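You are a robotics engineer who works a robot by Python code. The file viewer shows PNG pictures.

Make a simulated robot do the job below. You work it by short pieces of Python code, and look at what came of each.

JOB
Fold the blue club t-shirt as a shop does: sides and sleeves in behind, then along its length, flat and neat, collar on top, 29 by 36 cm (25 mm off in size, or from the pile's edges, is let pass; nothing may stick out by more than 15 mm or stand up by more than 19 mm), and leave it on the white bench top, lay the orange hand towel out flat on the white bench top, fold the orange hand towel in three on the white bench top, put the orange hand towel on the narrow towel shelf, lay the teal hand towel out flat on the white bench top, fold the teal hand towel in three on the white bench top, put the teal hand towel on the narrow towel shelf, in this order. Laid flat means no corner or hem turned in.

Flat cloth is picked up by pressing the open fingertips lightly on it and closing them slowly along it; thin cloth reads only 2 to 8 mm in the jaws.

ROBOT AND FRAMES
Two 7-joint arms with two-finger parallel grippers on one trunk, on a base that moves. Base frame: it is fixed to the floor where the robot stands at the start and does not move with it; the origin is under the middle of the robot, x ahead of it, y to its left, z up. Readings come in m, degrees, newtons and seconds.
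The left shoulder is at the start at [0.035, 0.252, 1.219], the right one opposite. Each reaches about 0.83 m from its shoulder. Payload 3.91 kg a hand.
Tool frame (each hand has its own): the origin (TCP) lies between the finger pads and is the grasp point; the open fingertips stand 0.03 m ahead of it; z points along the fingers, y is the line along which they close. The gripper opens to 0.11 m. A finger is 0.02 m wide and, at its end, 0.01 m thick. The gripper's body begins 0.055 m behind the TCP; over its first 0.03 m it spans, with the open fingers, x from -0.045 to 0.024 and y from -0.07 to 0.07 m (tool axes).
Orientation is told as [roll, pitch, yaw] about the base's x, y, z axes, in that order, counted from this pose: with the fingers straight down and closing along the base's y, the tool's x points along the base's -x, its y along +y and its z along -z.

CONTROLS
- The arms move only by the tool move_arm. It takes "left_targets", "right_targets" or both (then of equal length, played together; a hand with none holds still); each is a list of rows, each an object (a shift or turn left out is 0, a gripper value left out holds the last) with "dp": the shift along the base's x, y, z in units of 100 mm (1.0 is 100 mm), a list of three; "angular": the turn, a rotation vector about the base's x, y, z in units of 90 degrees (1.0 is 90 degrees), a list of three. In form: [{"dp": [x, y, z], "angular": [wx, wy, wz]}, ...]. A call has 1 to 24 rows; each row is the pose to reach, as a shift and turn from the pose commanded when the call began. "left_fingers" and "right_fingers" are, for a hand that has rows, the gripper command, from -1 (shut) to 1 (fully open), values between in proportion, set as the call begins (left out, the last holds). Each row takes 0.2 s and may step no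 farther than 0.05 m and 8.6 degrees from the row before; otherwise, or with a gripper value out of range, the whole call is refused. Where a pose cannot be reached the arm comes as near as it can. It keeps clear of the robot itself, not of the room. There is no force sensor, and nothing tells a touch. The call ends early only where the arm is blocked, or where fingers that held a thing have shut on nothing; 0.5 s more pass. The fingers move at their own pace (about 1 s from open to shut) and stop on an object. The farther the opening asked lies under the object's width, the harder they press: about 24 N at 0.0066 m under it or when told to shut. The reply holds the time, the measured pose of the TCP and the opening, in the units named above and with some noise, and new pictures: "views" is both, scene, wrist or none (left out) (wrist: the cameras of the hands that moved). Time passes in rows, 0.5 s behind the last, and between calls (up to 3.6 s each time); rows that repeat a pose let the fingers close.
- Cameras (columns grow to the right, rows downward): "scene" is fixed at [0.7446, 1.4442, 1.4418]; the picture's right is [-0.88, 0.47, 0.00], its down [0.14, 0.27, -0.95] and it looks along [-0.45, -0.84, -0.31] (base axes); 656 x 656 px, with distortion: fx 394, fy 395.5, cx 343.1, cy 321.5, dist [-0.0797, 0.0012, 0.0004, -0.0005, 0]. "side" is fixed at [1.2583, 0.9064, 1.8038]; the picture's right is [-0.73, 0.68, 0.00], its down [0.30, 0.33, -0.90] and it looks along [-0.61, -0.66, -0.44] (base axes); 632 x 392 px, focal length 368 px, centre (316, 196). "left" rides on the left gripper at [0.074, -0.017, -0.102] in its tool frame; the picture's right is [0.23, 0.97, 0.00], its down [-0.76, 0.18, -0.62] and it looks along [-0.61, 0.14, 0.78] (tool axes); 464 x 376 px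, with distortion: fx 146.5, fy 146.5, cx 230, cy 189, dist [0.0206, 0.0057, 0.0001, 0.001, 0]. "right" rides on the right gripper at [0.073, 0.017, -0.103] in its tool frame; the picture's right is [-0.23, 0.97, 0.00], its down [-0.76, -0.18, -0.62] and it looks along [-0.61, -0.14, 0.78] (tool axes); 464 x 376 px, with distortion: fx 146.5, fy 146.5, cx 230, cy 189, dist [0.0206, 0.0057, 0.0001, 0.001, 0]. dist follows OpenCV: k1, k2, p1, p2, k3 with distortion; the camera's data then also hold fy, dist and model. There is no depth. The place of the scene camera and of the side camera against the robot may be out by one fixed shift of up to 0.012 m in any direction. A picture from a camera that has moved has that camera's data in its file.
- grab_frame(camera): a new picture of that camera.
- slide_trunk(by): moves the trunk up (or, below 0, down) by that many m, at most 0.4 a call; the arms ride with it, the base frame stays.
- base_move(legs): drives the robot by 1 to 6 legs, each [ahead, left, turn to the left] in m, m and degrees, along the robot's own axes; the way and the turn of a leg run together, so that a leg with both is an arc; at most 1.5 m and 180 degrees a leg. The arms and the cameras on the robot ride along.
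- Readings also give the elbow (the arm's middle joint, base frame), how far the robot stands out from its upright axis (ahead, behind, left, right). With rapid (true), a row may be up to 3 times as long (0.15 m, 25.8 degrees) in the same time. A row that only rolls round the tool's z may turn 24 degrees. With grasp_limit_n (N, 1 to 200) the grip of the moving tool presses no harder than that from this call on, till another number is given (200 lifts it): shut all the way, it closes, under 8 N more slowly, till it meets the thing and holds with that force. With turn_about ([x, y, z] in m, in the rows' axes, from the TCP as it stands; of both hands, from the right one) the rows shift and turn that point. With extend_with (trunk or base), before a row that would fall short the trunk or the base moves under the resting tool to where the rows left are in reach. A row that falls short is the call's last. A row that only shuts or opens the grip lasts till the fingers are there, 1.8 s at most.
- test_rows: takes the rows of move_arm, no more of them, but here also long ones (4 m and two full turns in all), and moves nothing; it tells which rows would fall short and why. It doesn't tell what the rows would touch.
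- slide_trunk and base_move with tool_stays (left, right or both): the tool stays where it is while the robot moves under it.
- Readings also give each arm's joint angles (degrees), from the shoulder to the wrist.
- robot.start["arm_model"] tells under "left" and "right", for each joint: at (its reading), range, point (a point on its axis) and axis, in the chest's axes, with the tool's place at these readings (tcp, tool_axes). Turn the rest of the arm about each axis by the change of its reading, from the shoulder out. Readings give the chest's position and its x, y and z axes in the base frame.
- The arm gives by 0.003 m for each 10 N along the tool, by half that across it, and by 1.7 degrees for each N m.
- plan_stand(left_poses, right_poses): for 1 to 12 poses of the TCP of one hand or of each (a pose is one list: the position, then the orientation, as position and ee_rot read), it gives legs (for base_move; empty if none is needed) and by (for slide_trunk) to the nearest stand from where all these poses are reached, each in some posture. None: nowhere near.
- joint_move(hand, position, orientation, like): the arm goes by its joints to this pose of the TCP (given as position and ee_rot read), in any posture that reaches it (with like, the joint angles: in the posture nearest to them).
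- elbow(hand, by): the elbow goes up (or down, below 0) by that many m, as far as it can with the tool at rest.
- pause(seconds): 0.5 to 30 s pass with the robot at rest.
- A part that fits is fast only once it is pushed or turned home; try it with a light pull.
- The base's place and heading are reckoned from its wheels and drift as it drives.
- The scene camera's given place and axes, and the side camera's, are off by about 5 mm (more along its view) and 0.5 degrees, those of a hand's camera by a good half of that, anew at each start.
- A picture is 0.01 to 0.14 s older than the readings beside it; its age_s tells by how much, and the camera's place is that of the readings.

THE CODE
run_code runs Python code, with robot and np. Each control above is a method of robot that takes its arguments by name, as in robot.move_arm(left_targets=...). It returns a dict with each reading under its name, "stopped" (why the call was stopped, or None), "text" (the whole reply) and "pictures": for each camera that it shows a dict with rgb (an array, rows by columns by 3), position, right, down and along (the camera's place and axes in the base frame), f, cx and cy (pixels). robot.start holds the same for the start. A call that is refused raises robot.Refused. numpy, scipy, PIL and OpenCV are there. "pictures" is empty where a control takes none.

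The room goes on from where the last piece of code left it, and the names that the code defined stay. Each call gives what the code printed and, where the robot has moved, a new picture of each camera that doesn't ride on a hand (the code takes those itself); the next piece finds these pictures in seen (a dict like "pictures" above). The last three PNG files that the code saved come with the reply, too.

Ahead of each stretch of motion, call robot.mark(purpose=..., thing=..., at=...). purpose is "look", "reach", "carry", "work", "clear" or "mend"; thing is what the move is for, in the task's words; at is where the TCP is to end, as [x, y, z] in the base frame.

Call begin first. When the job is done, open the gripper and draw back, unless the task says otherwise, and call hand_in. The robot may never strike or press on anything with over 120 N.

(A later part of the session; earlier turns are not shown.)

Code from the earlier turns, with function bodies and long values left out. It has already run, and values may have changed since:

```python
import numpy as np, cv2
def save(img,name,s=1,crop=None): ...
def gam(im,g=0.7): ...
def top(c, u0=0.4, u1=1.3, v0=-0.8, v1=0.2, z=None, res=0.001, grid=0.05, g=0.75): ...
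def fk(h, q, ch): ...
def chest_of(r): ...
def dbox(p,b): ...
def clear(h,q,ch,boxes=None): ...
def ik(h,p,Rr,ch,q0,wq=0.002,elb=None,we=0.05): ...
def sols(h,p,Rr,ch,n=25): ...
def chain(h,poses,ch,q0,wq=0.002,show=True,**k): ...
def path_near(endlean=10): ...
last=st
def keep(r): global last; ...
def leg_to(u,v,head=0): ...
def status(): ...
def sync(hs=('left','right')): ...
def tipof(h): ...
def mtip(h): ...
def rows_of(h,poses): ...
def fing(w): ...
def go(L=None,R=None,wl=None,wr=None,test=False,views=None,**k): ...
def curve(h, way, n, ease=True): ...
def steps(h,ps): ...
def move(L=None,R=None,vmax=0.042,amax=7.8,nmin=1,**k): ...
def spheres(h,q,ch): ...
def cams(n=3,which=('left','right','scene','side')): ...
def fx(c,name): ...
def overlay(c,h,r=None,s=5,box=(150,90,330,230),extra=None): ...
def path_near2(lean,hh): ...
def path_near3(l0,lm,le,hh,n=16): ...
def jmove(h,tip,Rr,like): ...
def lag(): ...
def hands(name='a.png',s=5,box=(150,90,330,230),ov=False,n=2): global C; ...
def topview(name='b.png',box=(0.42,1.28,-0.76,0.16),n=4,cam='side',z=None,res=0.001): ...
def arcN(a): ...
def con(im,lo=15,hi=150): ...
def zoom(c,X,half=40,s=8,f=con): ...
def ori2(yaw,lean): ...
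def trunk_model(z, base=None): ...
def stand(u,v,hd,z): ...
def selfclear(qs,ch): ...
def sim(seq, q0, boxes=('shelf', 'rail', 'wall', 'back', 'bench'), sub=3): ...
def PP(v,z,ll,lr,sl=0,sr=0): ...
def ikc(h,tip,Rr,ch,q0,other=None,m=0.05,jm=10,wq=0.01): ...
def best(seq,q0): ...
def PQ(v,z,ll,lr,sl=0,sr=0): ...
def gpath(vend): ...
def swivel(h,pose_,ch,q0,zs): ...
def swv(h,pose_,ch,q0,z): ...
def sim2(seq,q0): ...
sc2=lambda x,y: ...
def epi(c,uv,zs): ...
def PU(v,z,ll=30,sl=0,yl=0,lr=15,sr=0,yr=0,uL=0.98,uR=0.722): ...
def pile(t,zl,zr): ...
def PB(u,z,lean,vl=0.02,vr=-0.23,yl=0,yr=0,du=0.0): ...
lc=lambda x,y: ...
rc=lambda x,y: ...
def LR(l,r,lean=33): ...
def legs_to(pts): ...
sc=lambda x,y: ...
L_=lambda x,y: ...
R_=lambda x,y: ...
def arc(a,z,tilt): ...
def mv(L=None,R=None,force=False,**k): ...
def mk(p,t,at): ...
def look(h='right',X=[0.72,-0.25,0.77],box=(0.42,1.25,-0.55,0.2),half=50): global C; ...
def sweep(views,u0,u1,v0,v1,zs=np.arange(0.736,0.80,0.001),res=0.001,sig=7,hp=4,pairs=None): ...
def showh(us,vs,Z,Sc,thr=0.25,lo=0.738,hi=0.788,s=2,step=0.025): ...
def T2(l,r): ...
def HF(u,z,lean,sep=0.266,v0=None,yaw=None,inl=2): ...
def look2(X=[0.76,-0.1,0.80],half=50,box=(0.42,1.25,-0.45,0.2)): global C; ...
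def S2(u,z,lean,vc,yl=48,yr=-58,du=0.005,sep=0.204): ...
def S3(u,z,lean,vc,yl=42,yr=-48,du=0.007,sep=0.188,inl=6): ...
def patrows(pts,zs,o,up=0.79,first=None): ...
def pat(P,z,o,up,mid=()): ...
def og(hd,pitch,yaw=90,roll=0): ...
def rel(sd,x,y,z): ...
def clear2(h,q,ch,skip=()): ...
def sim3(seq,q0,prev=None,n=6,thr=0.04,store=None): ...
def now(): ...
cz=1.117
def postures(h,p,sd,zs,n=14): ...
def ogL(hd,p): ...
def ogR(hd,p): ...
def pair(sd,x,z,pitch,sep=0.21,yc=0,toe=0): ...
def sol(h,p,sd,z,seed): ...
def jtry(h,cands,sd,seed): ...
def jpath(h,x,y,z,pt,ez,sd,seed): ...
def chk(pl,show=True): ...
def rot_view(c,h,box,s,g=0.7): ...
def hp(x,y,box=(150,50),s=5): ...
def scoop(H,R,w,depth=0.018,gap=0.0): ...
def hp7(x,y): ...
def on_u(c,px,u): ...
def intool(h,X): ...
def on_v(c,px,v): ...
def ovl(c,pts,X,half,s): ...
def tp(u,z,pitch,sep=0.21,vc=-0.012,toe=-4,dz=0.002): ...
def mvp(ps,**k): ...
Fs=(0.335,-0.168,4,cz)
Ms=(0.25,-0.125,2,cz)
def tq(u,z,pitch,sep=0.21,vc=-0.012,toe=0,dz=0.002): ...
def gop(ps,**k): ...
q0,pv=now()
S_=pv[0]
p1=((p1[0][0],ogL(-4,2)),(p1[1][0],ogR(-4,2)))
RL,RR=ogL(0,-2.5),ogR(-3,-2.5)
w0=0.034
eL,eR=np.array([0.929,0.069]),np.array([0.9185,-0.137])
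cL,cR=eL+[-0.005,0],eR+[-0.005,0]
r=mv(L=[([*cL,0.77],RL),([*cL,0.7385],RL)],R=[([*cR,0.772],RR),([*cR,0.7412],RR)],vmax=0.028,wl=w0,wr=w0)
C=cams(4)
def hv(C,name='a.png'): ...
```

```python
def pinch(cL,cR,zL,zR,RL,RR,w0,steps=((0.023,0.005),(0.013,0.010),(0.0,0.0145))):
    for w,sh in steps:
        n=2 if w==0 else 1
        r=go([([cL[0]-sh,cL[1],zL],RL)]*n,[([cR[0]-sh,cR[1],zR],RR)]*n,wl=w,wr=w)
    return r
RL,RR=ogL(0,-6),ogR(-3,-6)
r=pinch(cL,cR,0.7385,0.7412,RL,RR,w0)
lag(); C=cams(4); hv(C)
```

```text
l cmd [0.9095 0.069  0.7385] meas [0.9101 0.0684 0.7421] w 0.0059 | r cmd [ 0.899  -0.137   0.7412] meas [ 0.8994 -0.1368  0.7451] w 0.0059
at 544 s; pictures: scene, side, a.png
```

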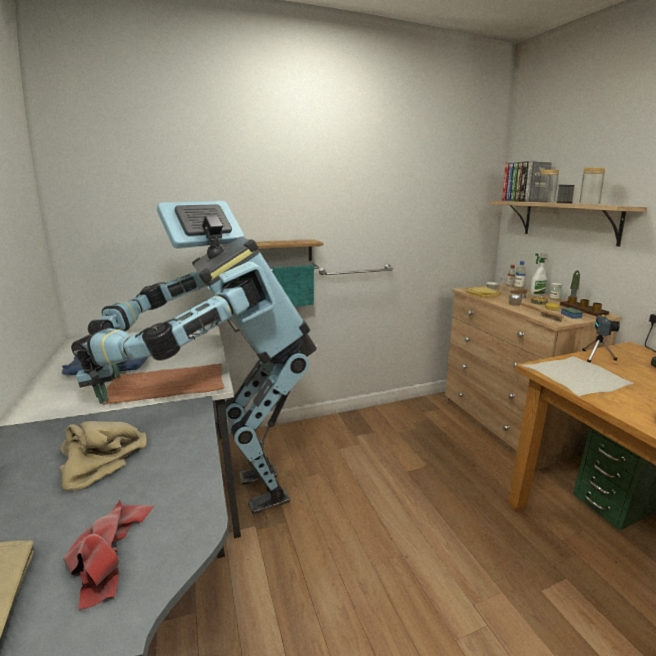

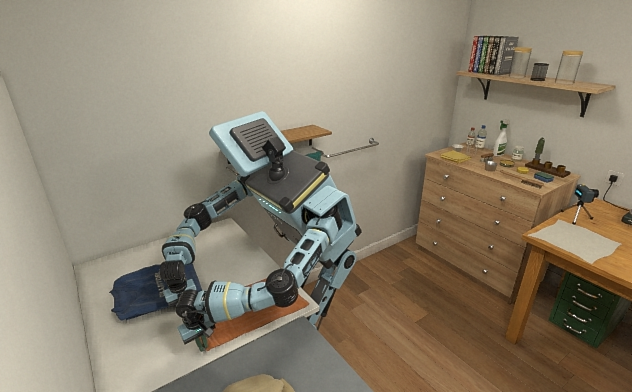

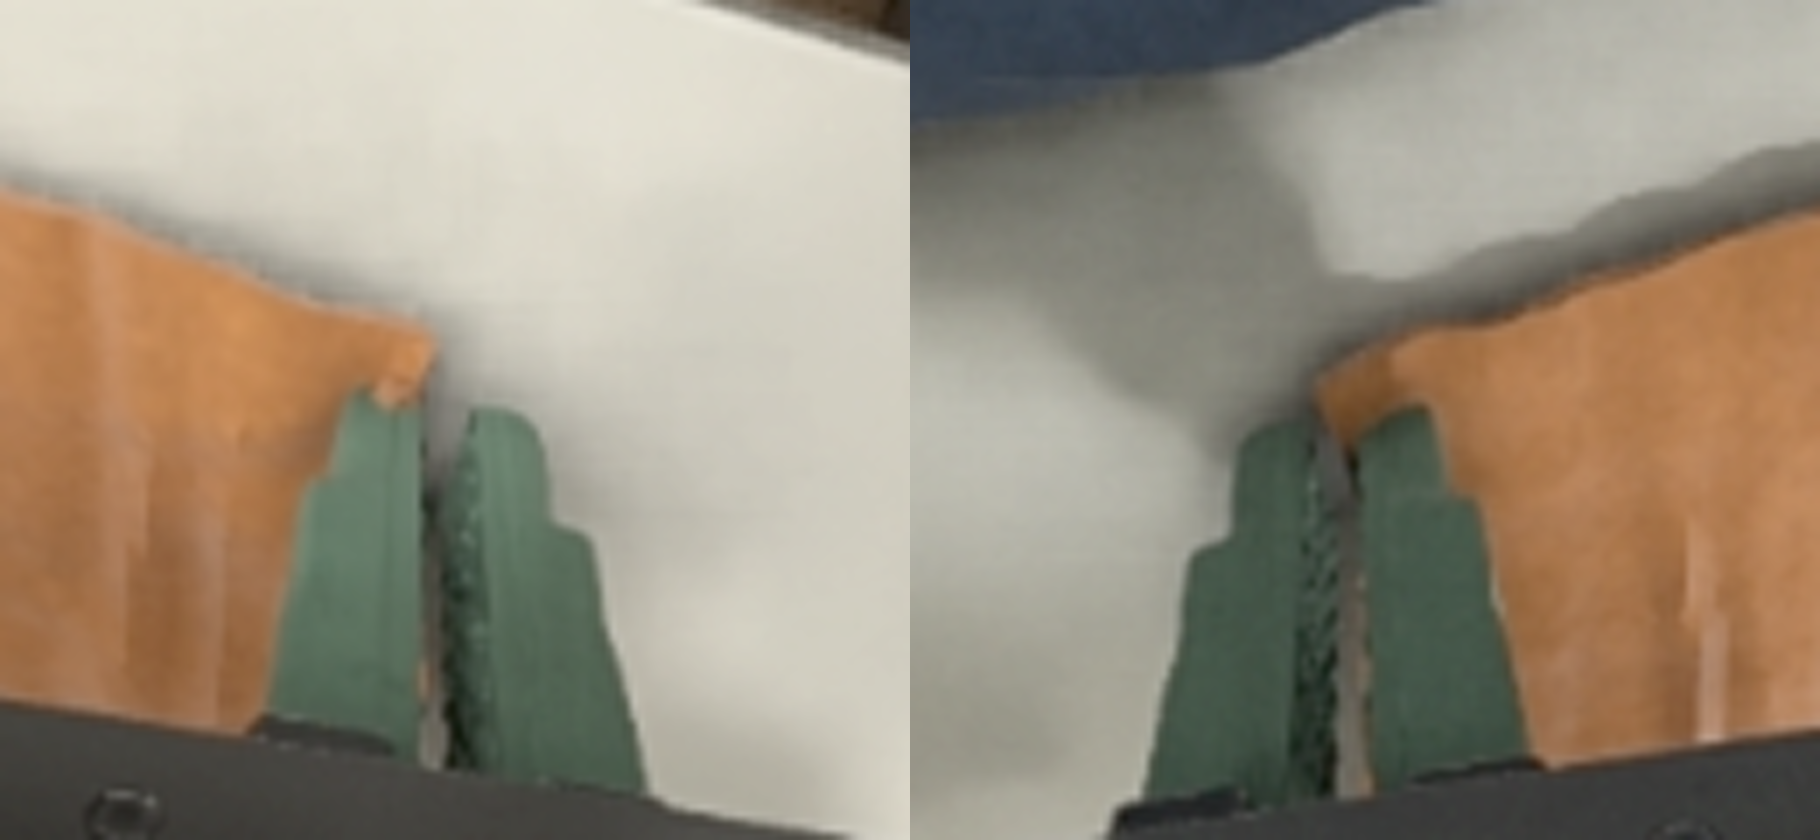

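```python
print(status())
```

```text
t 543.6 base [ 0.3314 -0.1626] 3.6 chest [ 0.3814 -0.1608  1.1159] pitch 29.3
left tip [0.9101 0.0684 0.7421] rpy [ -5.7  -0.3 -90.2] w 0.0059 [ 99.  26. -80.  66.  77. -88. -54.] elb [0.67 0.23 1.  ] ('back', 0.249)
right tip [ 0.8994 -0.1368  0.7451] rpy [ 5.8 -0.2 87. ] w 0.0059 [103.   3. -88.  56.  81. -85. -30.] elb [ 0.74 -0.38  1.01] ('shelf', 0.067)
None
at 544 s; pictures: none, as the robot has not moved
```

```python
mk('work','orange hand towel',[0.665,-0.03,0.79])
r=mv(L=[([0.9045,0.069,0.750],ogL(0,-5)),([0.893,0.069,0.772],ogL(0,-2))],R=[([0.894,-0.137,0.752],ogR(-3,-5)),([0.885,-0.137,0.774],ogR(-2,-2))],vmax=0.015)
print(status())
C=cams(3)
hv(C,'a.png')
save(np.hstack([gam(C['left']['rgb'],0.8),gam(C['right']['rgb'],0.8)]),'b.png',2)
save(np.hstack([zoom(C['scene'],[0.8,-0.03,0.76],60,6),zoom(C['side'],[0.8,-0.03,0.76],60,6)]),'c.png')
```

```text
rows 4 ok True err 0.0 {'left': ([100, 31, 81, 79, 77, 89, 53], [100, 31, -80, 79, 76, -89, -47]), 'right': ([105, 7, 88, 69, 81, 86, 28], [105, 7, -88, 69, 79, -86, -23])} {}
t 545.5 base [ 0.3314 -0.1626] 3.6 chest [ 0.382  -0.1603  1.1168] pitch 29.2
left tip [0.8928 0.0691 0.7721] rpy [ -1.9   0.  -89.9] w 0.0026 [101.  32. -81.  80.  76. -88. -46.] elb [0.66 0.26 1.02] ('back', 0.273)
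right tip [ 0.8836 -0.1365  0.7746] rpy [ 2.   0.  87.8] w 0.0026 [105.   8. -88.  70.  79. -86. -22.] elb [ 0.74 -0.4   1.03] ('shelf', 0.067)
None
crop 79 320 6
crop 162 252 6
at 546 s; pictures: scene, side, a.png, b.png, c.png
```

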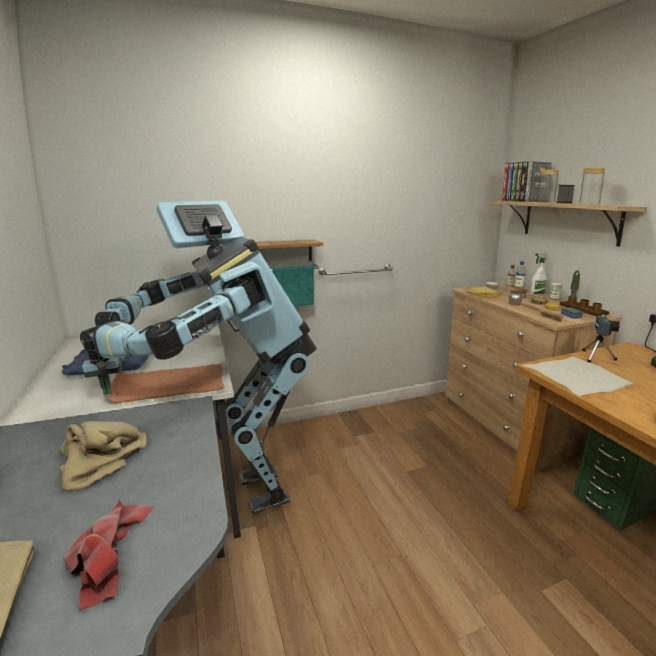

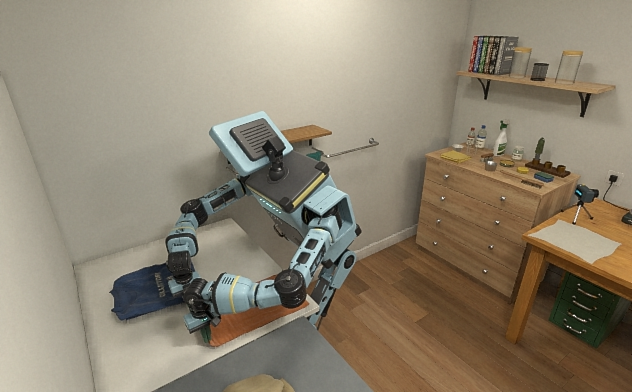

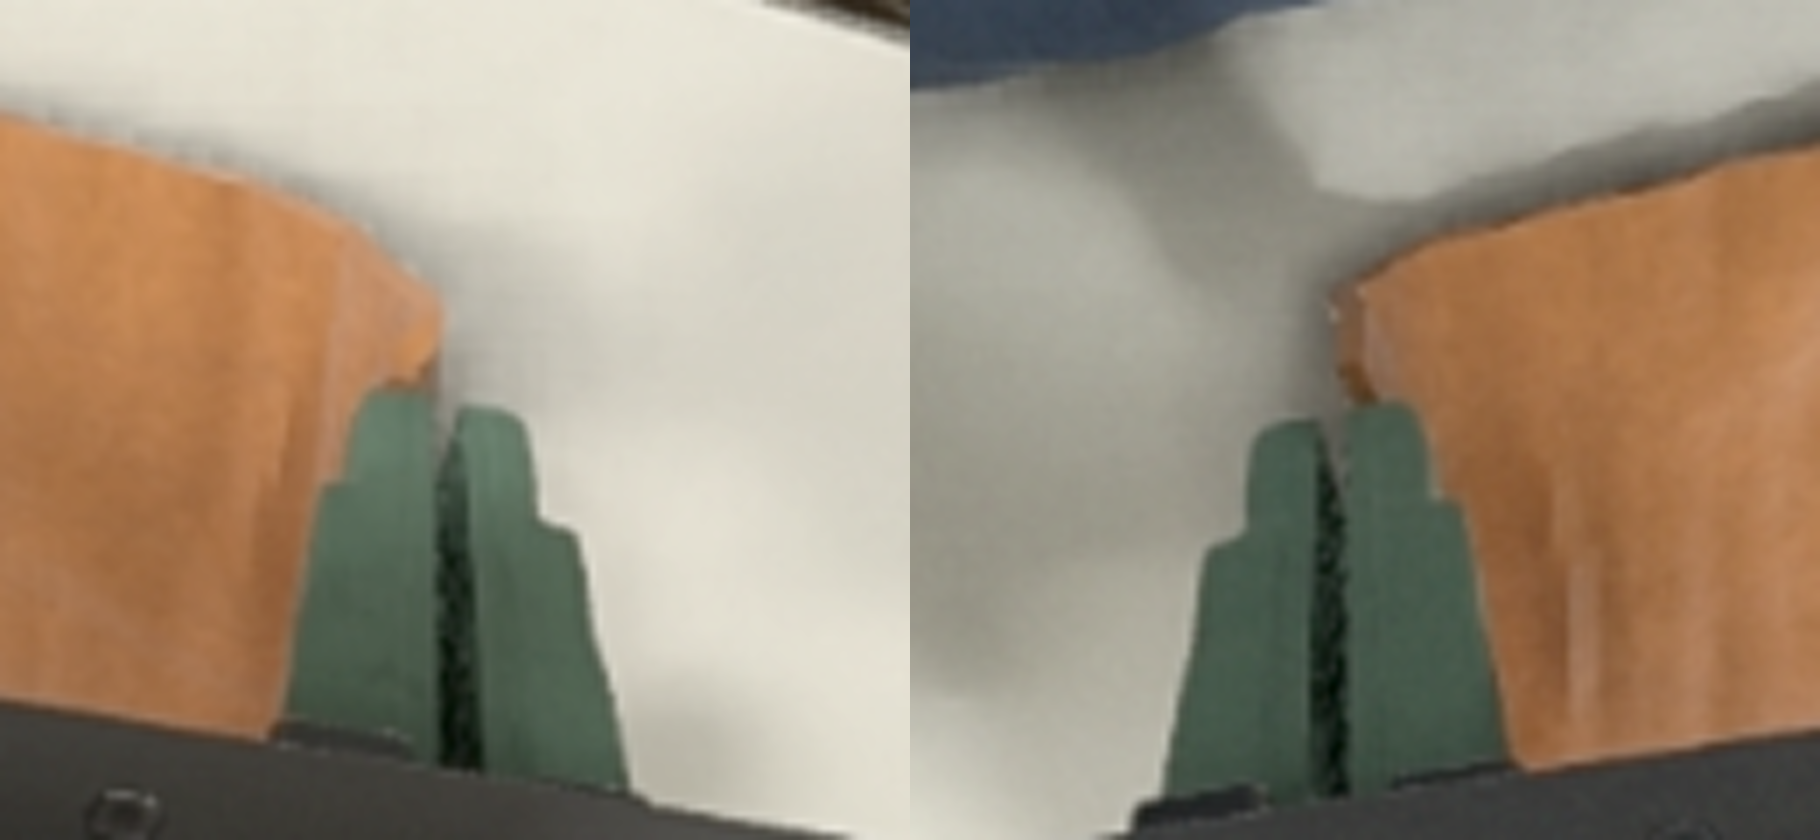

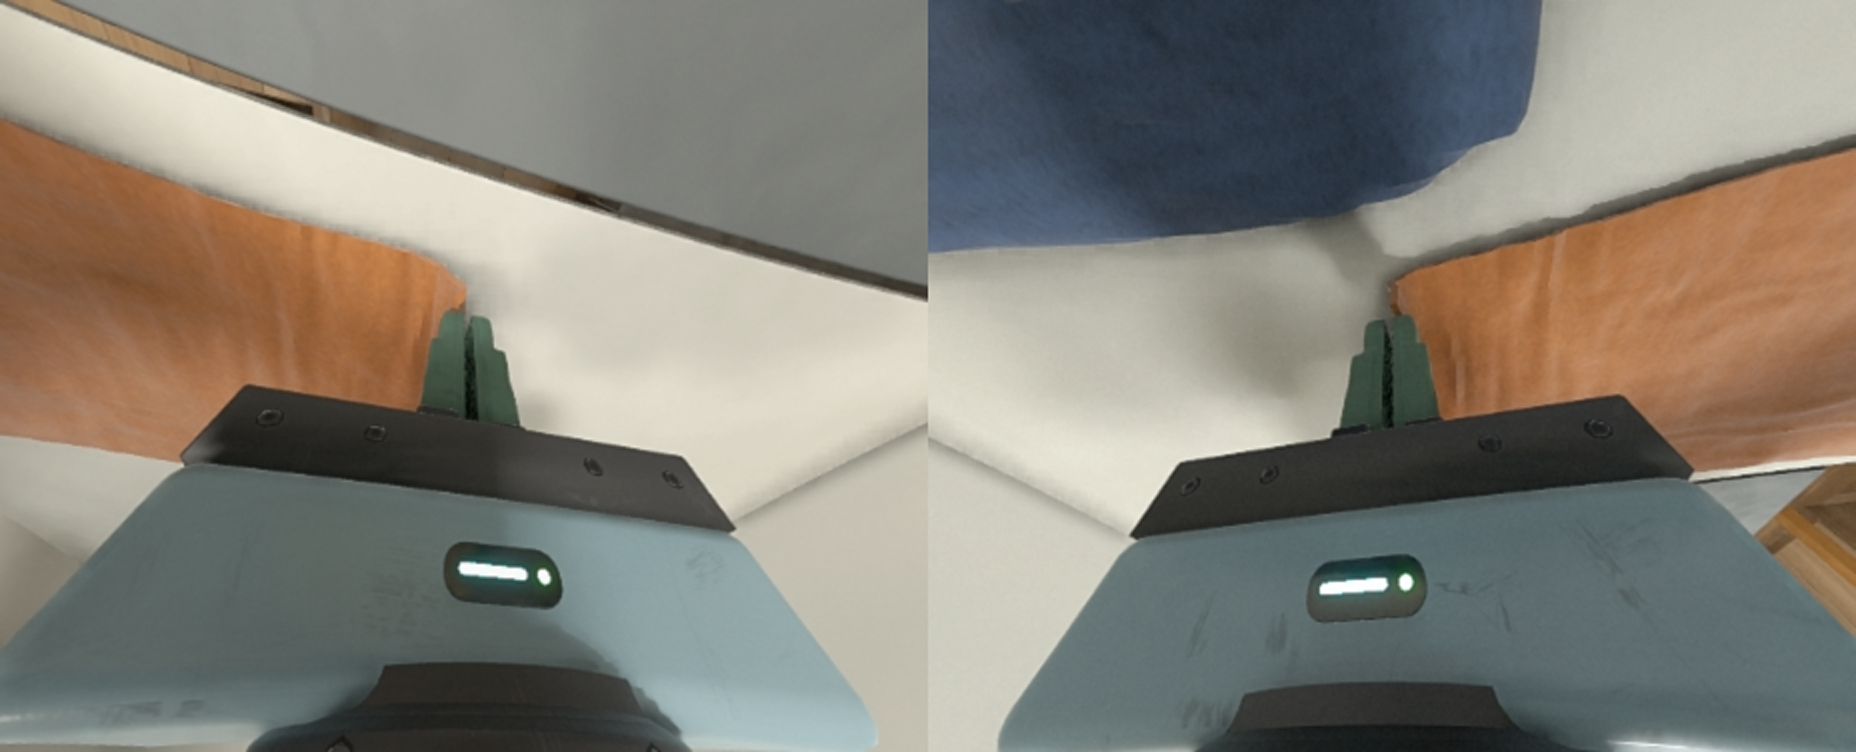

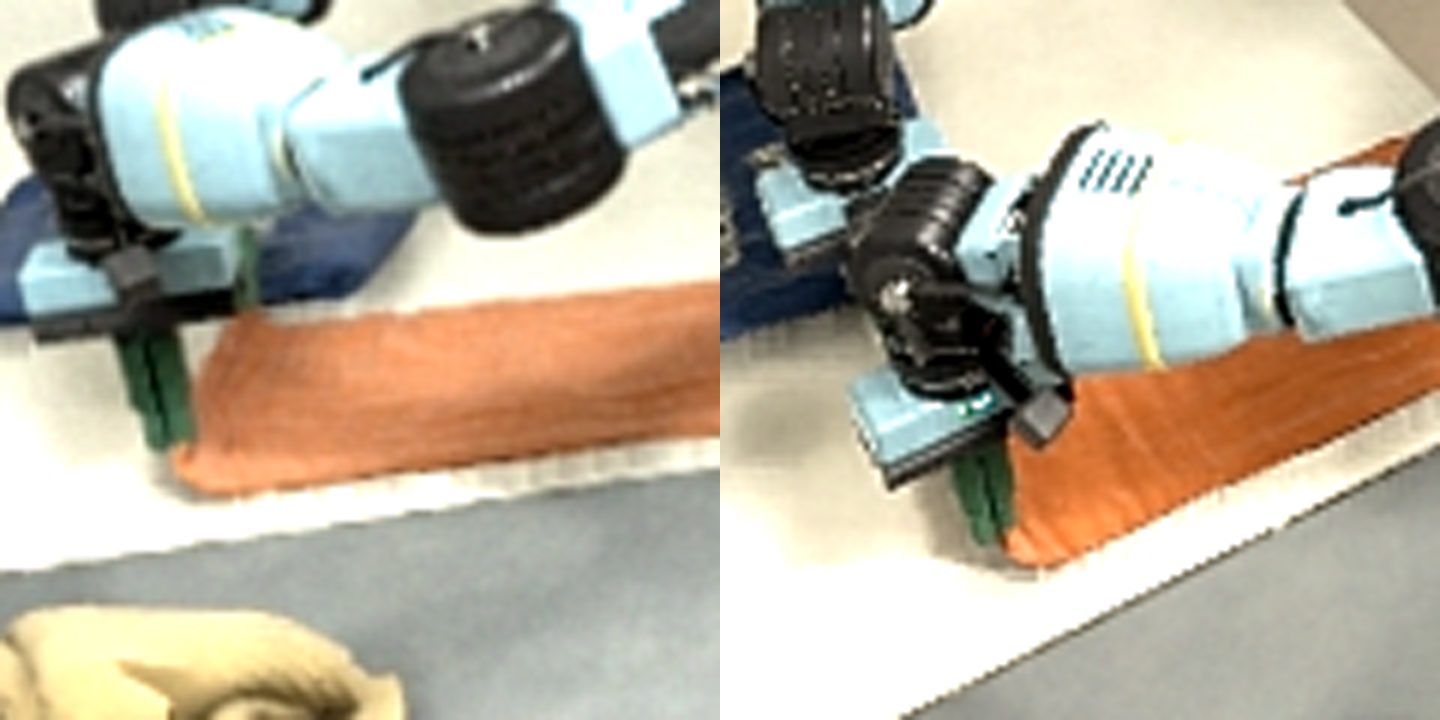

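```python
q0,pv=now(); print(pv[0])
def tw(u,z,pitch,vc,sep=0.206,sk=0.010,hd=-2.5):
    return ([u+sk/2,vc+sep/2,z],ogL(hd,pitch)),([u-sk/2,vc-sep/2,z+0.002],ogR(hd,pitch))
S0=pv[0]
for Bs in [(0.16,-0.04,0),(0.17,-0.06,0),(0.12,-0.02,0)]:
    print('-----',Bs)
    B=Bs+(cz,)
    seq=[(S0,)+tw(0.86,0.80,5,-0.032),(S0,)+tw(0.79,0.835,15,-0.029),(Ms[:3]+(cz,),)+tw(0.79,0.835,15,-0.029),(B,)+tw(0.79,0.835,15,-0.029),
         (B,)+tw(0.72,0.82,28,-0.026),(B,)+tw(0.67,0.78,38,-0.023),(B,)+tw(0.652,0.757,42,-0.022),(B,)+tw(0.62,0.775,42,-0.022),
         (B,)+tw(0.70,0.80,15,-0.026),(B,)+tw(0.775,0.745,0,-0.028),(B,)+tw(0.72,0.82,15,-0.026),(B,)+tw(0.63,0.85,30,-0.022),(B,)+tw(0.54,0.82,45,-0.018),(B,)+tw(0.49,0.765,50,-0.016),(B,)+tw(0.45,0.78,50,-0.016)]
    sim3(seq,q0,pv)
```

```text
j6 83-91 j4<124 [ 0.53 -0.41  1.04]
(0.16, -0.04, 0.0, 1.117) [0.78 0.08 0.74] [ 0.77 -0.13  0.75]  {}
       l [ 99  14 -79  59  71 -85 -49] j6 84-85 j4<95 [0.54 0.26 1.  ] r [102  13 -87  60  77 -82 -40] j6 81-82 j4<95 [ 0.55 -0.34  1.02]
(0.16, -0.04, 0.0, 1.117) [0.72 0.08 0.82] [ 0.72 -0.13  0.82]  {}
       l [100  29 -79  98  61 -88 -26] j6 85-87 j4<97 [0.52 0.35 1.02] r [107  26 -88  97  65 -85 -15] j6 81-84 j4<97 [ 0.53 -0.41  1.05]
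(0.16, -0.04, 0.0, 1.117) [0.64 0.08 0.85] [ 0.62 -0.12  0.85]  {}
       l [ 98  38 -81 129  45 -94  -6] j6 88-94 j4<128 [0.49 0.39 1.01] r [107  29 -92 127  48 -95   9] j6 85-95 j4<126 [ 0.53 -0.43  1.05]
(0.16, -0.04, 0.0, 1.117) [0.55 0.08 0.82] [ 0.54 -0.12  0.82] ERR 0.019 {'lchest': -0.072, 'rchest': 0.031}
       l [  6 -21 -26 142 -34 -80 -93] j6 79-108 j4<141 [0.14 0.08 0.81] r [ 102   20 -110  142   23 -113   31] j6 97-112 j4<141 [ 0.53 -0.38  1.01]
(0.16, -0.04, 0.0, 1.117) [0.5  0.09 0.76] [ 0.48 -0.12  0.77] ERR 0.020 {'lchest': -0.072, 'rchest': 0.009}
       l [ -7   2 -33 142 -36 -62 -68] j6 62-75 j4<141 [0.06 0.21 0.82] r [ 112   -3 -137  139   28 -113   66] j6 112-112 j4<141 [ 0.55 -0.25  1.05]
(0.16, -0.04, 0.0, 1.117) [0.46 0.09 0.78] [ 0.44 -0.12  0.78] ERR 0.025 {'lchest': -0.06, 'rchest': -0.032, 'rhead': 0.018}
       l [-14   4 -39 142 -51 -58 -58] j6 57-61 j4<141 [0.02 0.22 0.84] r [ 120  -21 -140  142   44 -111   87] j6 110-112 j4<141 [ 0.53 -0.15  1.09]
----- (0.17, -0.06, 0)
(0.331, -0.163, 3.6, 1.117) [0.86 0.07 0.8 ] [ 0.86 -0.14  0.8 ]  {}
       l [101  39 -80  96  72 -86 -40] j6 86-87 j4<96 [0.63 0.3  1.03] r [107  12 -89  85  74 -87 -10] j6 85-86 j4<85 [ 0.74 -0.43  1.04]
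(0.331, -0.163, 3.6, 1.117) [0.8  0.07 0.84] [ 0.78 -0.13  0.84]  {}
       l [100  51 -79 122  65 -86 -26] j6 86-86 j4<122 [0.59 0.35 1.04] r [109  13 -91 108  66 -93  10] j6 87-92 j4<108 [ 0.74 -0.44  1.06]
(0.25, -0.125, 2.0, 1.117) [0.8  0.07 0.84] [ 0.78 -0.13  0.84]  {}
       l [102  40 -79 105  65 -85 -31] j6 85-86 j4<119 [0.56 0.33 1.04] r [111  16 -90  96  67 -87  -6] j6 86-91 j4<106 [ 0.65 -0.43  1.06]
(0.17, -0.06, 0.0, 1.117) [0.8  0.07 0.84] [ 0.78 -0.13  0.84]  {}
       l [105  26 -80  83  65 -84 -37] j6 83-85 j4<101 [0.54 0.31 1.04] r [111  18 -89  81  70 -81 -24] j6 81-85 j4<93 [ 0.56 -0.39  1.07]
(0.17, -0.06, 0.0, 1.117) [0.72 0.08 0.82] [ 0.72 -0.13  0.82]  {}
       l [ 99  37 -83 111  47 -82 -18] j6 81-83 j4<111 [0.51 0.37 1.02] r [109  25 -94 107  51 -83  -1] j6 80-83 j4<107 [ 0.55 -0.42  1.05]
(0.17, -0.06, 0.0, 1.117) [0.68 0.08 0.78] [ 0.66 -0.13  0.78]  {}
       l [ 91  41 -89 124  25 -82  -6] j6 81-82 j4<123 [0.48 0.39 0.98] r [ 103   24 -102  118   31  -88   13] j6 83-88 j4<117 [ 0.54 -0.42  1.02]
(0.17, -0.06, 0.0, 1.117) [0.66 0.08 0.76] [ 0.65 -0.12  0.76]  {}
       l [ 86  41 -93 125  14 -82  -1] j6 82-82 j4<125 [0.46 0.39 0.96] r [  99   23 -106  119   22  -91   18] j6 88-90 j4<119 [ 0.53 -0.42  1.  ]
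(0.17, -0.06, 0.0, 1.117) [0.62 0.08 0.78] [ 0.62 -0.12  0.78]  {}
       l [ 86  42 -93 133  14 -88   0] j6 83-88 j4<132 [0.46 0.39 0.96] r [  99   23 -106  126   22  -97   20] j6 91-97 j4<126 [ 0.53 -0.42  1.  ]
(0.17, -0.06, 0.0, 1.117) [0.7  0.08 0.8 ] [ 0.7  -0.13  0.8 ]  {}
       l [ 98  34 -80 105  59 -86 -23] j6 84-86 j4<129 [0.51 0.36 1.01] r [106  24 -90 101  63 -85  -9] j6 84-93 j4<123 [ 0.54 -0.42  1.04]
(0.17, -0.06, 0.0, 1.117) [0.78 0.08 0.74] [ 0.77 -0.13  0.75]  {}
       l [ 98  19 -79  64  71 -85 -48] j6 84-85 j4<99 [0.54 0.27 1.  ] r [102  11 -87  62  76 -82 -37] j6 81-83 j4<96 [ 0.56 -0.35  1.02]
(0.17, -0.06, 0.0, 1.117) [0.72 0.08 0.82] [ 0.72 -0.13  0.82]  {}
       l [100  33 -78 101  61 -87 -26] j6 85-87 j4<101 [0.52 0.35 1.02] r [107  23 -88  98  65 -86 -12] j6 82-85 j4<97 [ 0.55 -0.41  1.05]
(0.17, -0.06, 0.0, 1.117) [0.64 0.08 0.85] [ 0.62 -0.12  0.85]  {}
       l [ 97  42 -81 132  44 -94  -7] j6 87-93 j4<132 [0.49 0.39 1.01] r [108  25 -92 126  49 -97  11] j6 86-96 j4<126 [ 0.54 -0.43  1.05]
(0.17, -0.06, 0.0, 1.117) [0.55 0.08 0.82] [ 0.54 -0.12  0.82] ERR 0.033 {'lchest': -0.072, 'rchest': 0.023}
       l [  5 -21 -24 142 -34 -78 -94] j6 78-112 j4<141 [0.14 0.06 0.82] r [ 107   13 -113  140   29 -113   39] j6 99-112 j4<139 [ 0.56 -0.36  1.03]
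(0.17, -0.06, 0.0, 1.117) [0.5  0.09 0.76] [ 0.48 -0.12  0.77] ERR 0.033 {'lchest': -0.072, 'rchest': 0.0}
       l [ -8   7 -32 142 -38 -60 -62] j6 59-73 j4<141 [0.06 0.22 0.83] r [ 112   -9 -136  137   33 -113   70] j6 112-112 j4<139 [ 0.56 -0.24  1.05]
(0.17, -0.06, 0.0, 1.117) [0.46 0.09 0.78] [ 0.44 -0.12  0.78] ERR 0.033 {'lchest': -0.06, 'rchest': -0.041, 'rhead': 0.027}
       l [-17   9 -37 142 -54 -54 -52] j6 53-59 j4<141 [0.02 0.22 0.86] r [ 117  -21 -137  140   45 -113   84] j6 112-112 j4<140 [ 0.54 -0.17  1.08]
----- (0.12, -0.02, 0)
(0.331, -0.163, 3.6, 1.117) [0.86 0.07 0.8 ] [ 0.86 -0.14  0.8 ]  {}
       l [101  39 -80  96  72 -86 -40] j6 86-87 j4<96 [0.63 0.3  1.03] r [107  12 -89  85  74 -87 -10] j6 85-86 j4<85 [ 0.74 -0.43  1.04]
(0.331, -0.163, 3.6, 1.117) [0.8  0.07 0.84] [ 0.78 -0.13  0.84]  {}
       l [100  51 -79 122  65 -86 -26] j6 86-86 j4<122 [0.59 0.35 1.04] r [109  13 -91 108  66 -93  10] j6 87-92 j4<108 [ 0.74 -0.44  1.06]
(0.25, -0.125, 2.0, 1.117) [0.8  0.07 0.84] [ 0.78 -0.13  0.84]  {}
       l [102  40 -79 105  65 -85 -31] j6 85-86 j4<119 [0.56 0.33 1.04] r [111  16 -90  96  67 -87  -6] j6 86-91 j4<106 [ 0.65 -0.43  1.06]
(0.12, -0.02, 0.0, 1.117) [0.8  0.07 0.84] [ 0.78 -0.13  0.84]  {}
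       l [107  14 -80  63  66 -81 -44] j6 81-85 j4<99 [0.51 0.29 1.05] r [111  18 -88  69  72 -78 -35] j6 78-85 j4<92 [ 0.51 -0.35  1.07]
(0.12, -0.02, 0.0, 1.117) [0.72 0.08 0.82] [ 0.72 -0.13  0.82]  {}
       l [101  27 -83  97  49 -80 -21] j6 79-80 j4<96 [0.48 0.36 1.02] r [108  29 -93 100  52 -77 -11] j6 76-77 j4<99 [ 0.49 -0.41  1.05]
(0.12, -0.02, 0.0, 1.117) [0.68 0.08 0.78] [ 0.66 -0.13  0.78]  {}
       l [ 94  32 -89 111  29 -79  -8] j6 79-79 j4<111 [0.46 0.38 0.98] r [102  31 -99 113  32 -81   4] j6 77-80 j4<112 [ 0.47 -0.42  1.02]
(0.12, -0.02, 0.0, 1.117) [0.66 0.08 0.76] [ 0.65 -0.12  0.76]  {}
       l [ 90  33 -92 114  19 -79  -3] j6 79-79 j4<113 [0.45 0.39 0.97] r [  98   31 -102  115   22  -82    9] j6 80-82 j4<115 [ 0.47 -0.42  1.  ]
(0.12, -0.02, 0.0, 1.117) [0.62 0.08 0.78] [ 0.62 -0.12  0.78]  {}
       l [ 90  34 -92 121  19 -85  -1] j6 80-85 j4<121 [0.44 0.39 0.97] r [  99   32 -102  122   22  -88   11] j6 83-88 j4<122 [ 0.47 -0.42  1.  ]
(0.12, -0.02, 0.0, 1.117) [0.7  0.08 0.8 ] [ 0.7  -0.13  0.8 ]  {}
       l [100  24 -80  90  60 -85 -28] j6 82-84 j4<117 [0.49 0.34 1.01] r [106  27 -89  93  65 -81 -19] j6 80-85 j4<119 [ 0.49 -0.4   1.04]
(0.12, -0.02, 0.0, 1.117) [0.78 0.08 0.74] [ 0.77 -0.13  0.75]  {}
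       l [102   1 -78  34  71 -82 -61] j6 82-83 j4<83 [0.51 0.21 1.02] r [103   8 -86  44  78 -81 -51] j6 79-80 j4<87 [ 0.51 -0.29  1.02]
(0.12, -0.02, 0.0, 1.117) [0.72 0.08 0.82] [ 0.72 -0.13  0.82]  {}
       l [102  23 -78  86  61 -86 -32] j6 83-85 j4<85 [0.49 0.33 1.02] r [108  25 -87  89  66 -82 -23] j6 80-82 j4<89 [ 0.49 -0.39  1.05]
(0.12, -0.02, 0.0, 1.117) [0.64 0.08 0.85] [ 0.62 -0.12  0.85]  {}
       l [ 99  33 -81 120  45 -92 -10] j6 86-91 j4<119 [0.47 0.39 1.01] r [107  33 -90 121  49 -90   1] j6 82-90 j4<121 [ 0.48 -0.43  1.05]
(0.12, -0.02, 0.0, 1.117) [0.55 0.08 0.82] [ 0.54 -0.12  0.82]  {}
       l [  90   35  -94  139   14 -102    5] j6 92-101 j4<139 [0.44 0.4  0.97] r [ 100   29 -104  139   20 -106   20] j6 91-106 j4<139 [ 0.47 -0.41  1.  ]
(0.12, -0.02, 0.0, 1.117) [0.5  0.09 0.76] [ 0.48 -0.12  0.77]  {}
       l [  82   33 -108  139   -7 -105   11] j6 102-104 j4<140 [0.42 0.39 0.92] r [  91   24 -117  138    2 -113   27] j6 107-112 j4<139 [ 0.46 -0.38  0.95]
(0.12, -0.02, 0.0, 1.117) [0.46 0.09 0.78] [ 0.44 -0.12  0.78] ERR 0.010 {'lchest': -0.056, 'rchest': -0.004, 'rhead': -0.011}
       l [ -4   0 -38 142 -41 -66 -67] j6 66-108 j4<141 [0.03 0.21 0.81] r [ 127  -17 -145  142   39 -102   86] j6 101-112 j4<141 [ 0.5  -0.16  1.13]
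at 546 s; pictures: none, as the robot has not moved
```

```python
r=mvp([tw(0.86,0.80,5,-0.032),tw(0.825,0.824,10,-0.0305),tw(0.79,0.835,15,-0.029)],vmax=0.03)
print(status())
Bs=(0.13,-0.025,0)
lg=legs_to([Ms[:3],Bs]); print(lg)
if r is not None and not r.get('stopped') and last['left_opening']>0.001 and last['right_opening']>0.001:
    r=keep(robot.base_move(legs=lg,tool_stays='both')); print(r['stopped']); sync(); print(status())
C=cams(3)
save(np.hstack([gam(C['left']['rgb'],0.8),gam(C['right']['rgb'],0.8)]),'b.png',2)
save(np.hstack([zoom(C['scene'],[0.72,-0.03,0.76],80,5),zoom(C['side'],[0.72,-0.03,0.76],80,5)]),'c.png')
```

```text
rows 6 ok True err 0.0 {'left': ([101, 51, 81, 123, 75, 88, 44], [100, 51, -79, 123, 65, -86, -26]), 'right': ([110, 14, 91, 108, 77, 93, 17], [110, 13, -91, 108, 66, -93, 11])} {}
t 547.3 base [ 0.3314 -0.1626] 3.6 chest [ 0.3822 -0.1604  1.1164] pitch 29.3
left tip [0.7945 0.0742 0.8356] rpy [ 14.7  -0.2 -92.4] w 0.0026 [101.  51. -79. 123.  65. -86. -26.] elb [0.59 0.35 1.04] ('back', 0.403)
right tip [ 0.7839 -0.1321  0.8371] rpy [-15.1   0.   87.5] w 0.0026 [111.  13. -91. 109.  66. -92.  11.] elb [ 0.75 -0.44  1.06] ('shelf', 0.067)
None
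[[-0.0795045047717971, 0.041558063969779145, -1.5999999999999996], [-0.11824248580376231, 0.10208424098219039, -2.0]]
Traceback (most recent call last):
  File "code267", line 5, in <module>
    if r is not None and not r.get('stopped') and last['left_opening']>0.001 and last['right_opening']>0.001:
                                                  ~~~~^^^^^^^^^^^^^^^^
KeyError: 'left_opening'
at 548 s; pictures: scene, side
```

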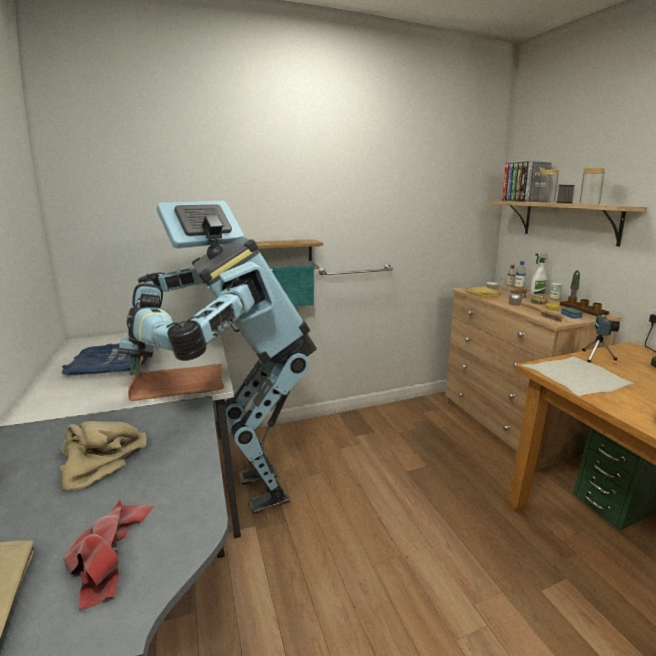

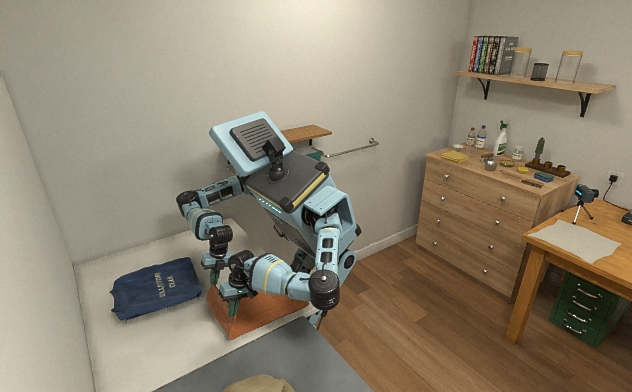

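```python
print([k for k in last.keys()])
r=keep(robot.base_move(legs=lg,tool_stays='both')); print(r['stopped']); sync(); status()
C=cams(3)
save(np.hstack([gam(C['left']['rgb'],0.8),gam(C['right']['rgb'],0.8)]),'b.png',2)
save(np.hstack([zoom(C['scene'],[0.72,-0.03,0.76],80,5),zoom(C['side'],[0.72,-0.03,0.76],80,5)]),'c.png')
```

```text
['stopped', 'text', 'clock', 'left_position', 'left_ee_rot', 'left_grip_width', 'left_joint angles', 'left_elbow', 'right_position', 'right_ee_rot', 'right_grip_width', 'right_joint angles', 'right_elbow', "left joints allow a turn about the tool's z of", "right joints allow a turn about the tool's z of", 'trunk travel left (down, up)', 'robot x, y, heading', 'stands out', 'chest position', 'chest axes', 'pictures']
None
t 553.7 base [ 0.1323 -0.027 ] 0.2 chest [ 0.185  -0.028   1.1156] pitch 29.3
left tip [0.7984 0.0717 0.8349] rpy [ 15.    0.  -92.5] w 0.0026 [107.  17. -79.  69.  65. -82. -42.] elb [0.52 0.29 1.04] ('back', 0.4)
right tip [ 0.787  -0.1336  0.8376] rpy [-15.   -0.2  87.3] w 0.0026 [113.  19. -89.  73.  72. -79. -32.] elb [ 0.52 -0.36  1.07] ('shelf', 0.151)
crop 81 297 5
crop 161 224 5
at 554 s; pictures: scene, side, b.png, c.png
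```

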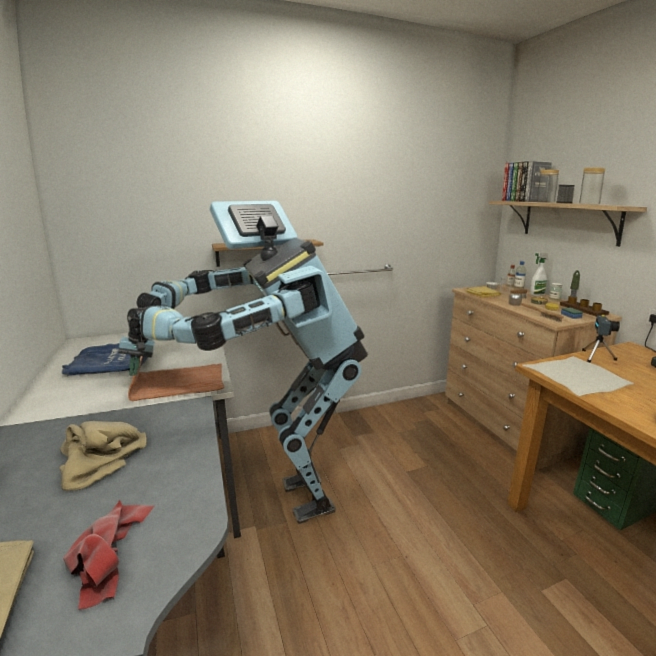

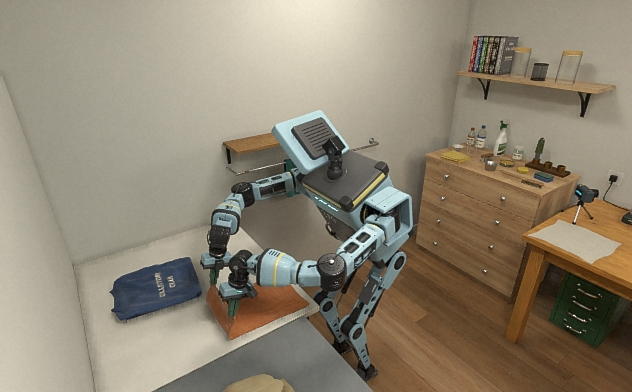

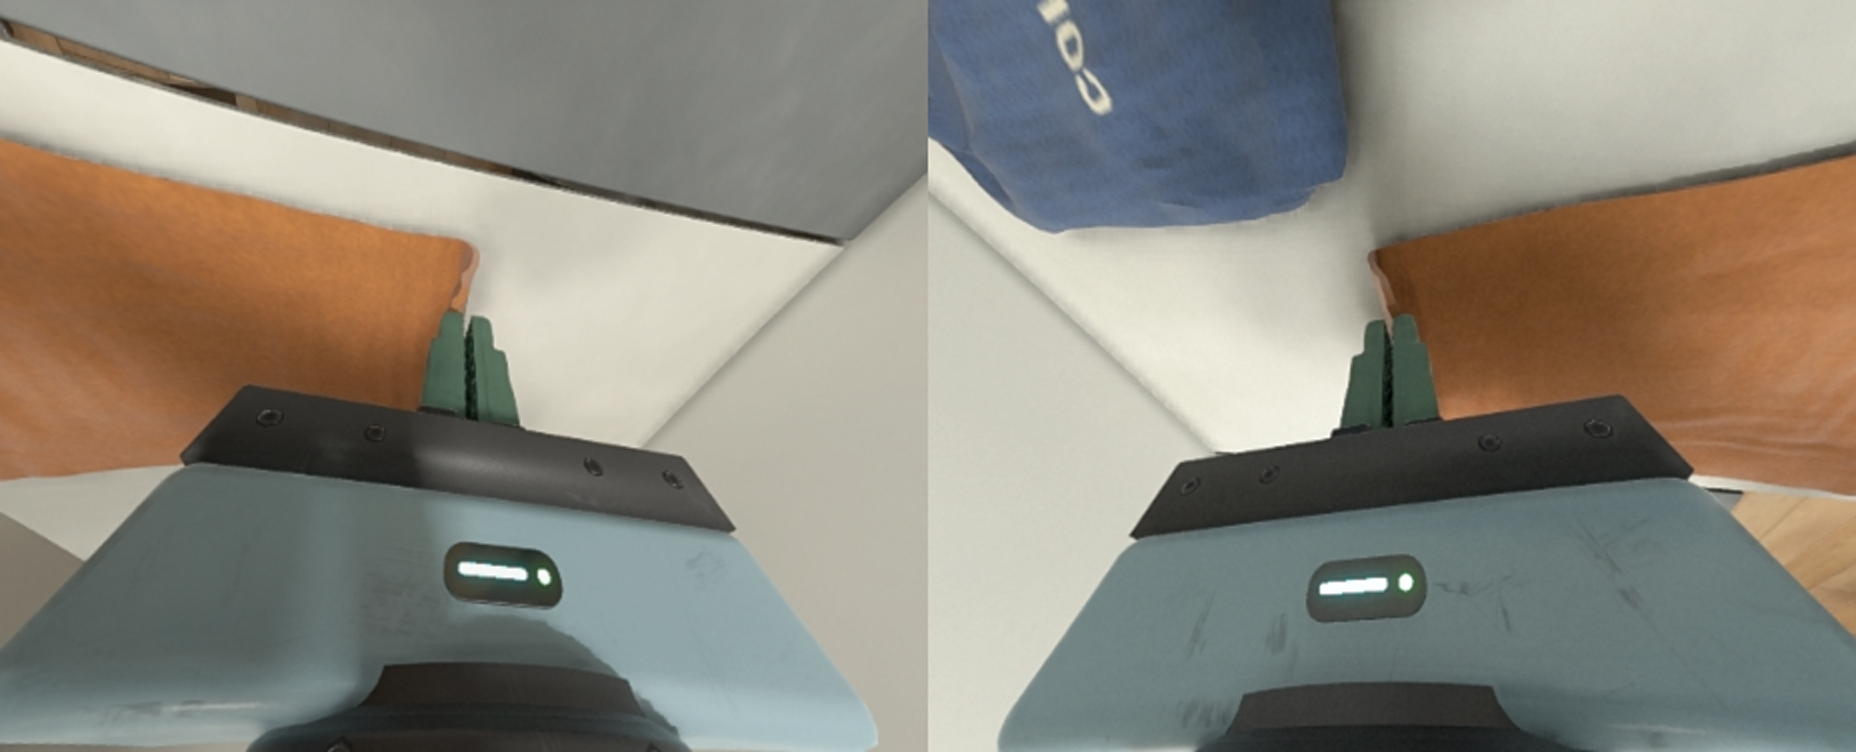

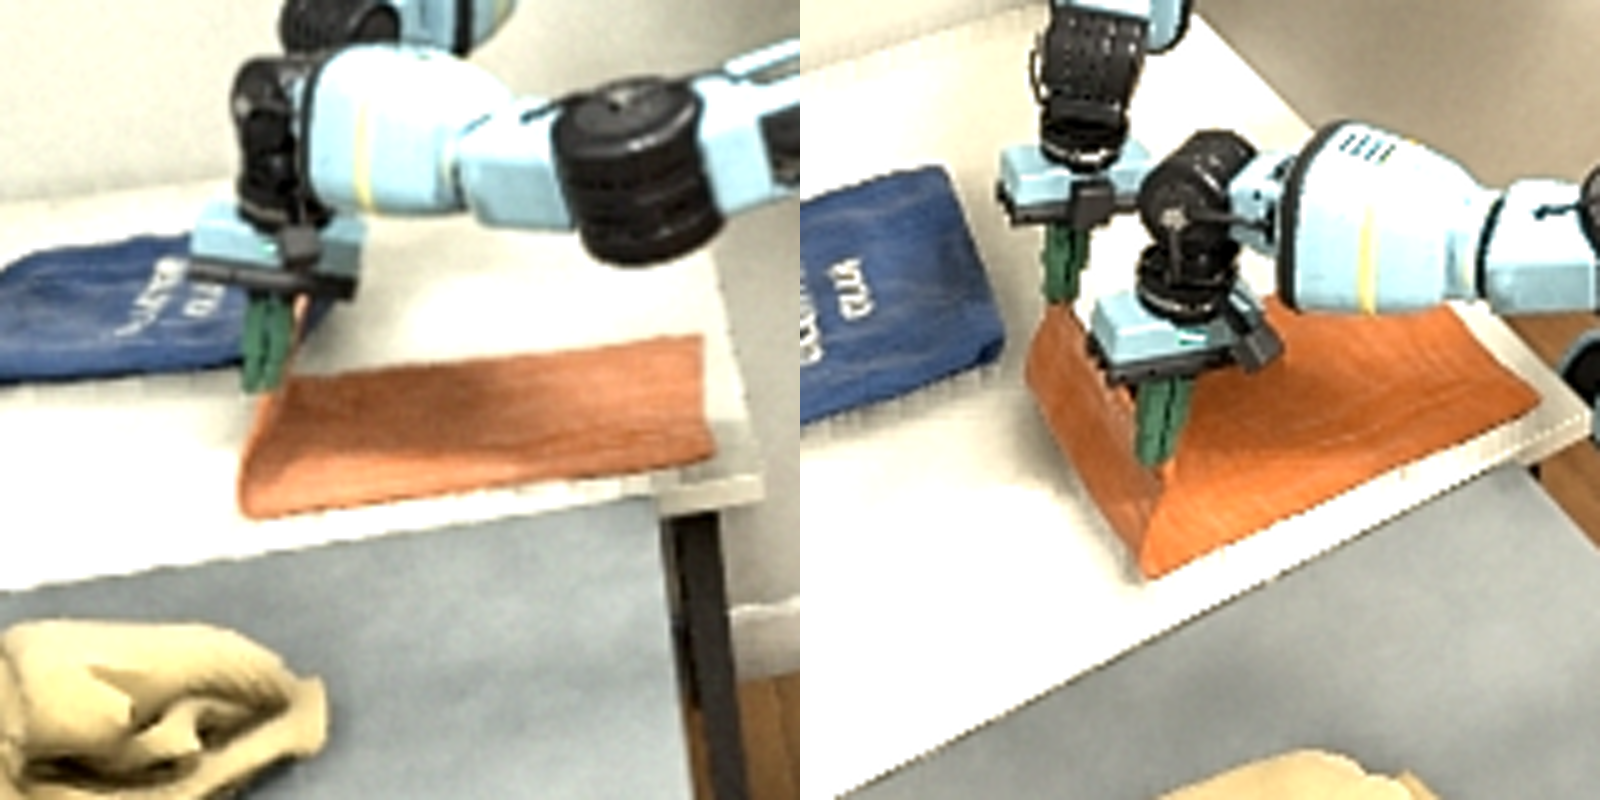

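```python
a=top(C['left'],0.42,0.95,-0.22,0.17,z=0.741,res=0.0006)
b=top(C['right'],0.42,0.95,-0.22,0.17,z=0.7435,res=0.0006)
c=top(C['side'],0.42,0.95,-0.22,0.17,z=0.742,res=0.0006)
save(np.hstack([a,b,c]),'a.png')
```

```text
at 554 s; pictures: a.png
```

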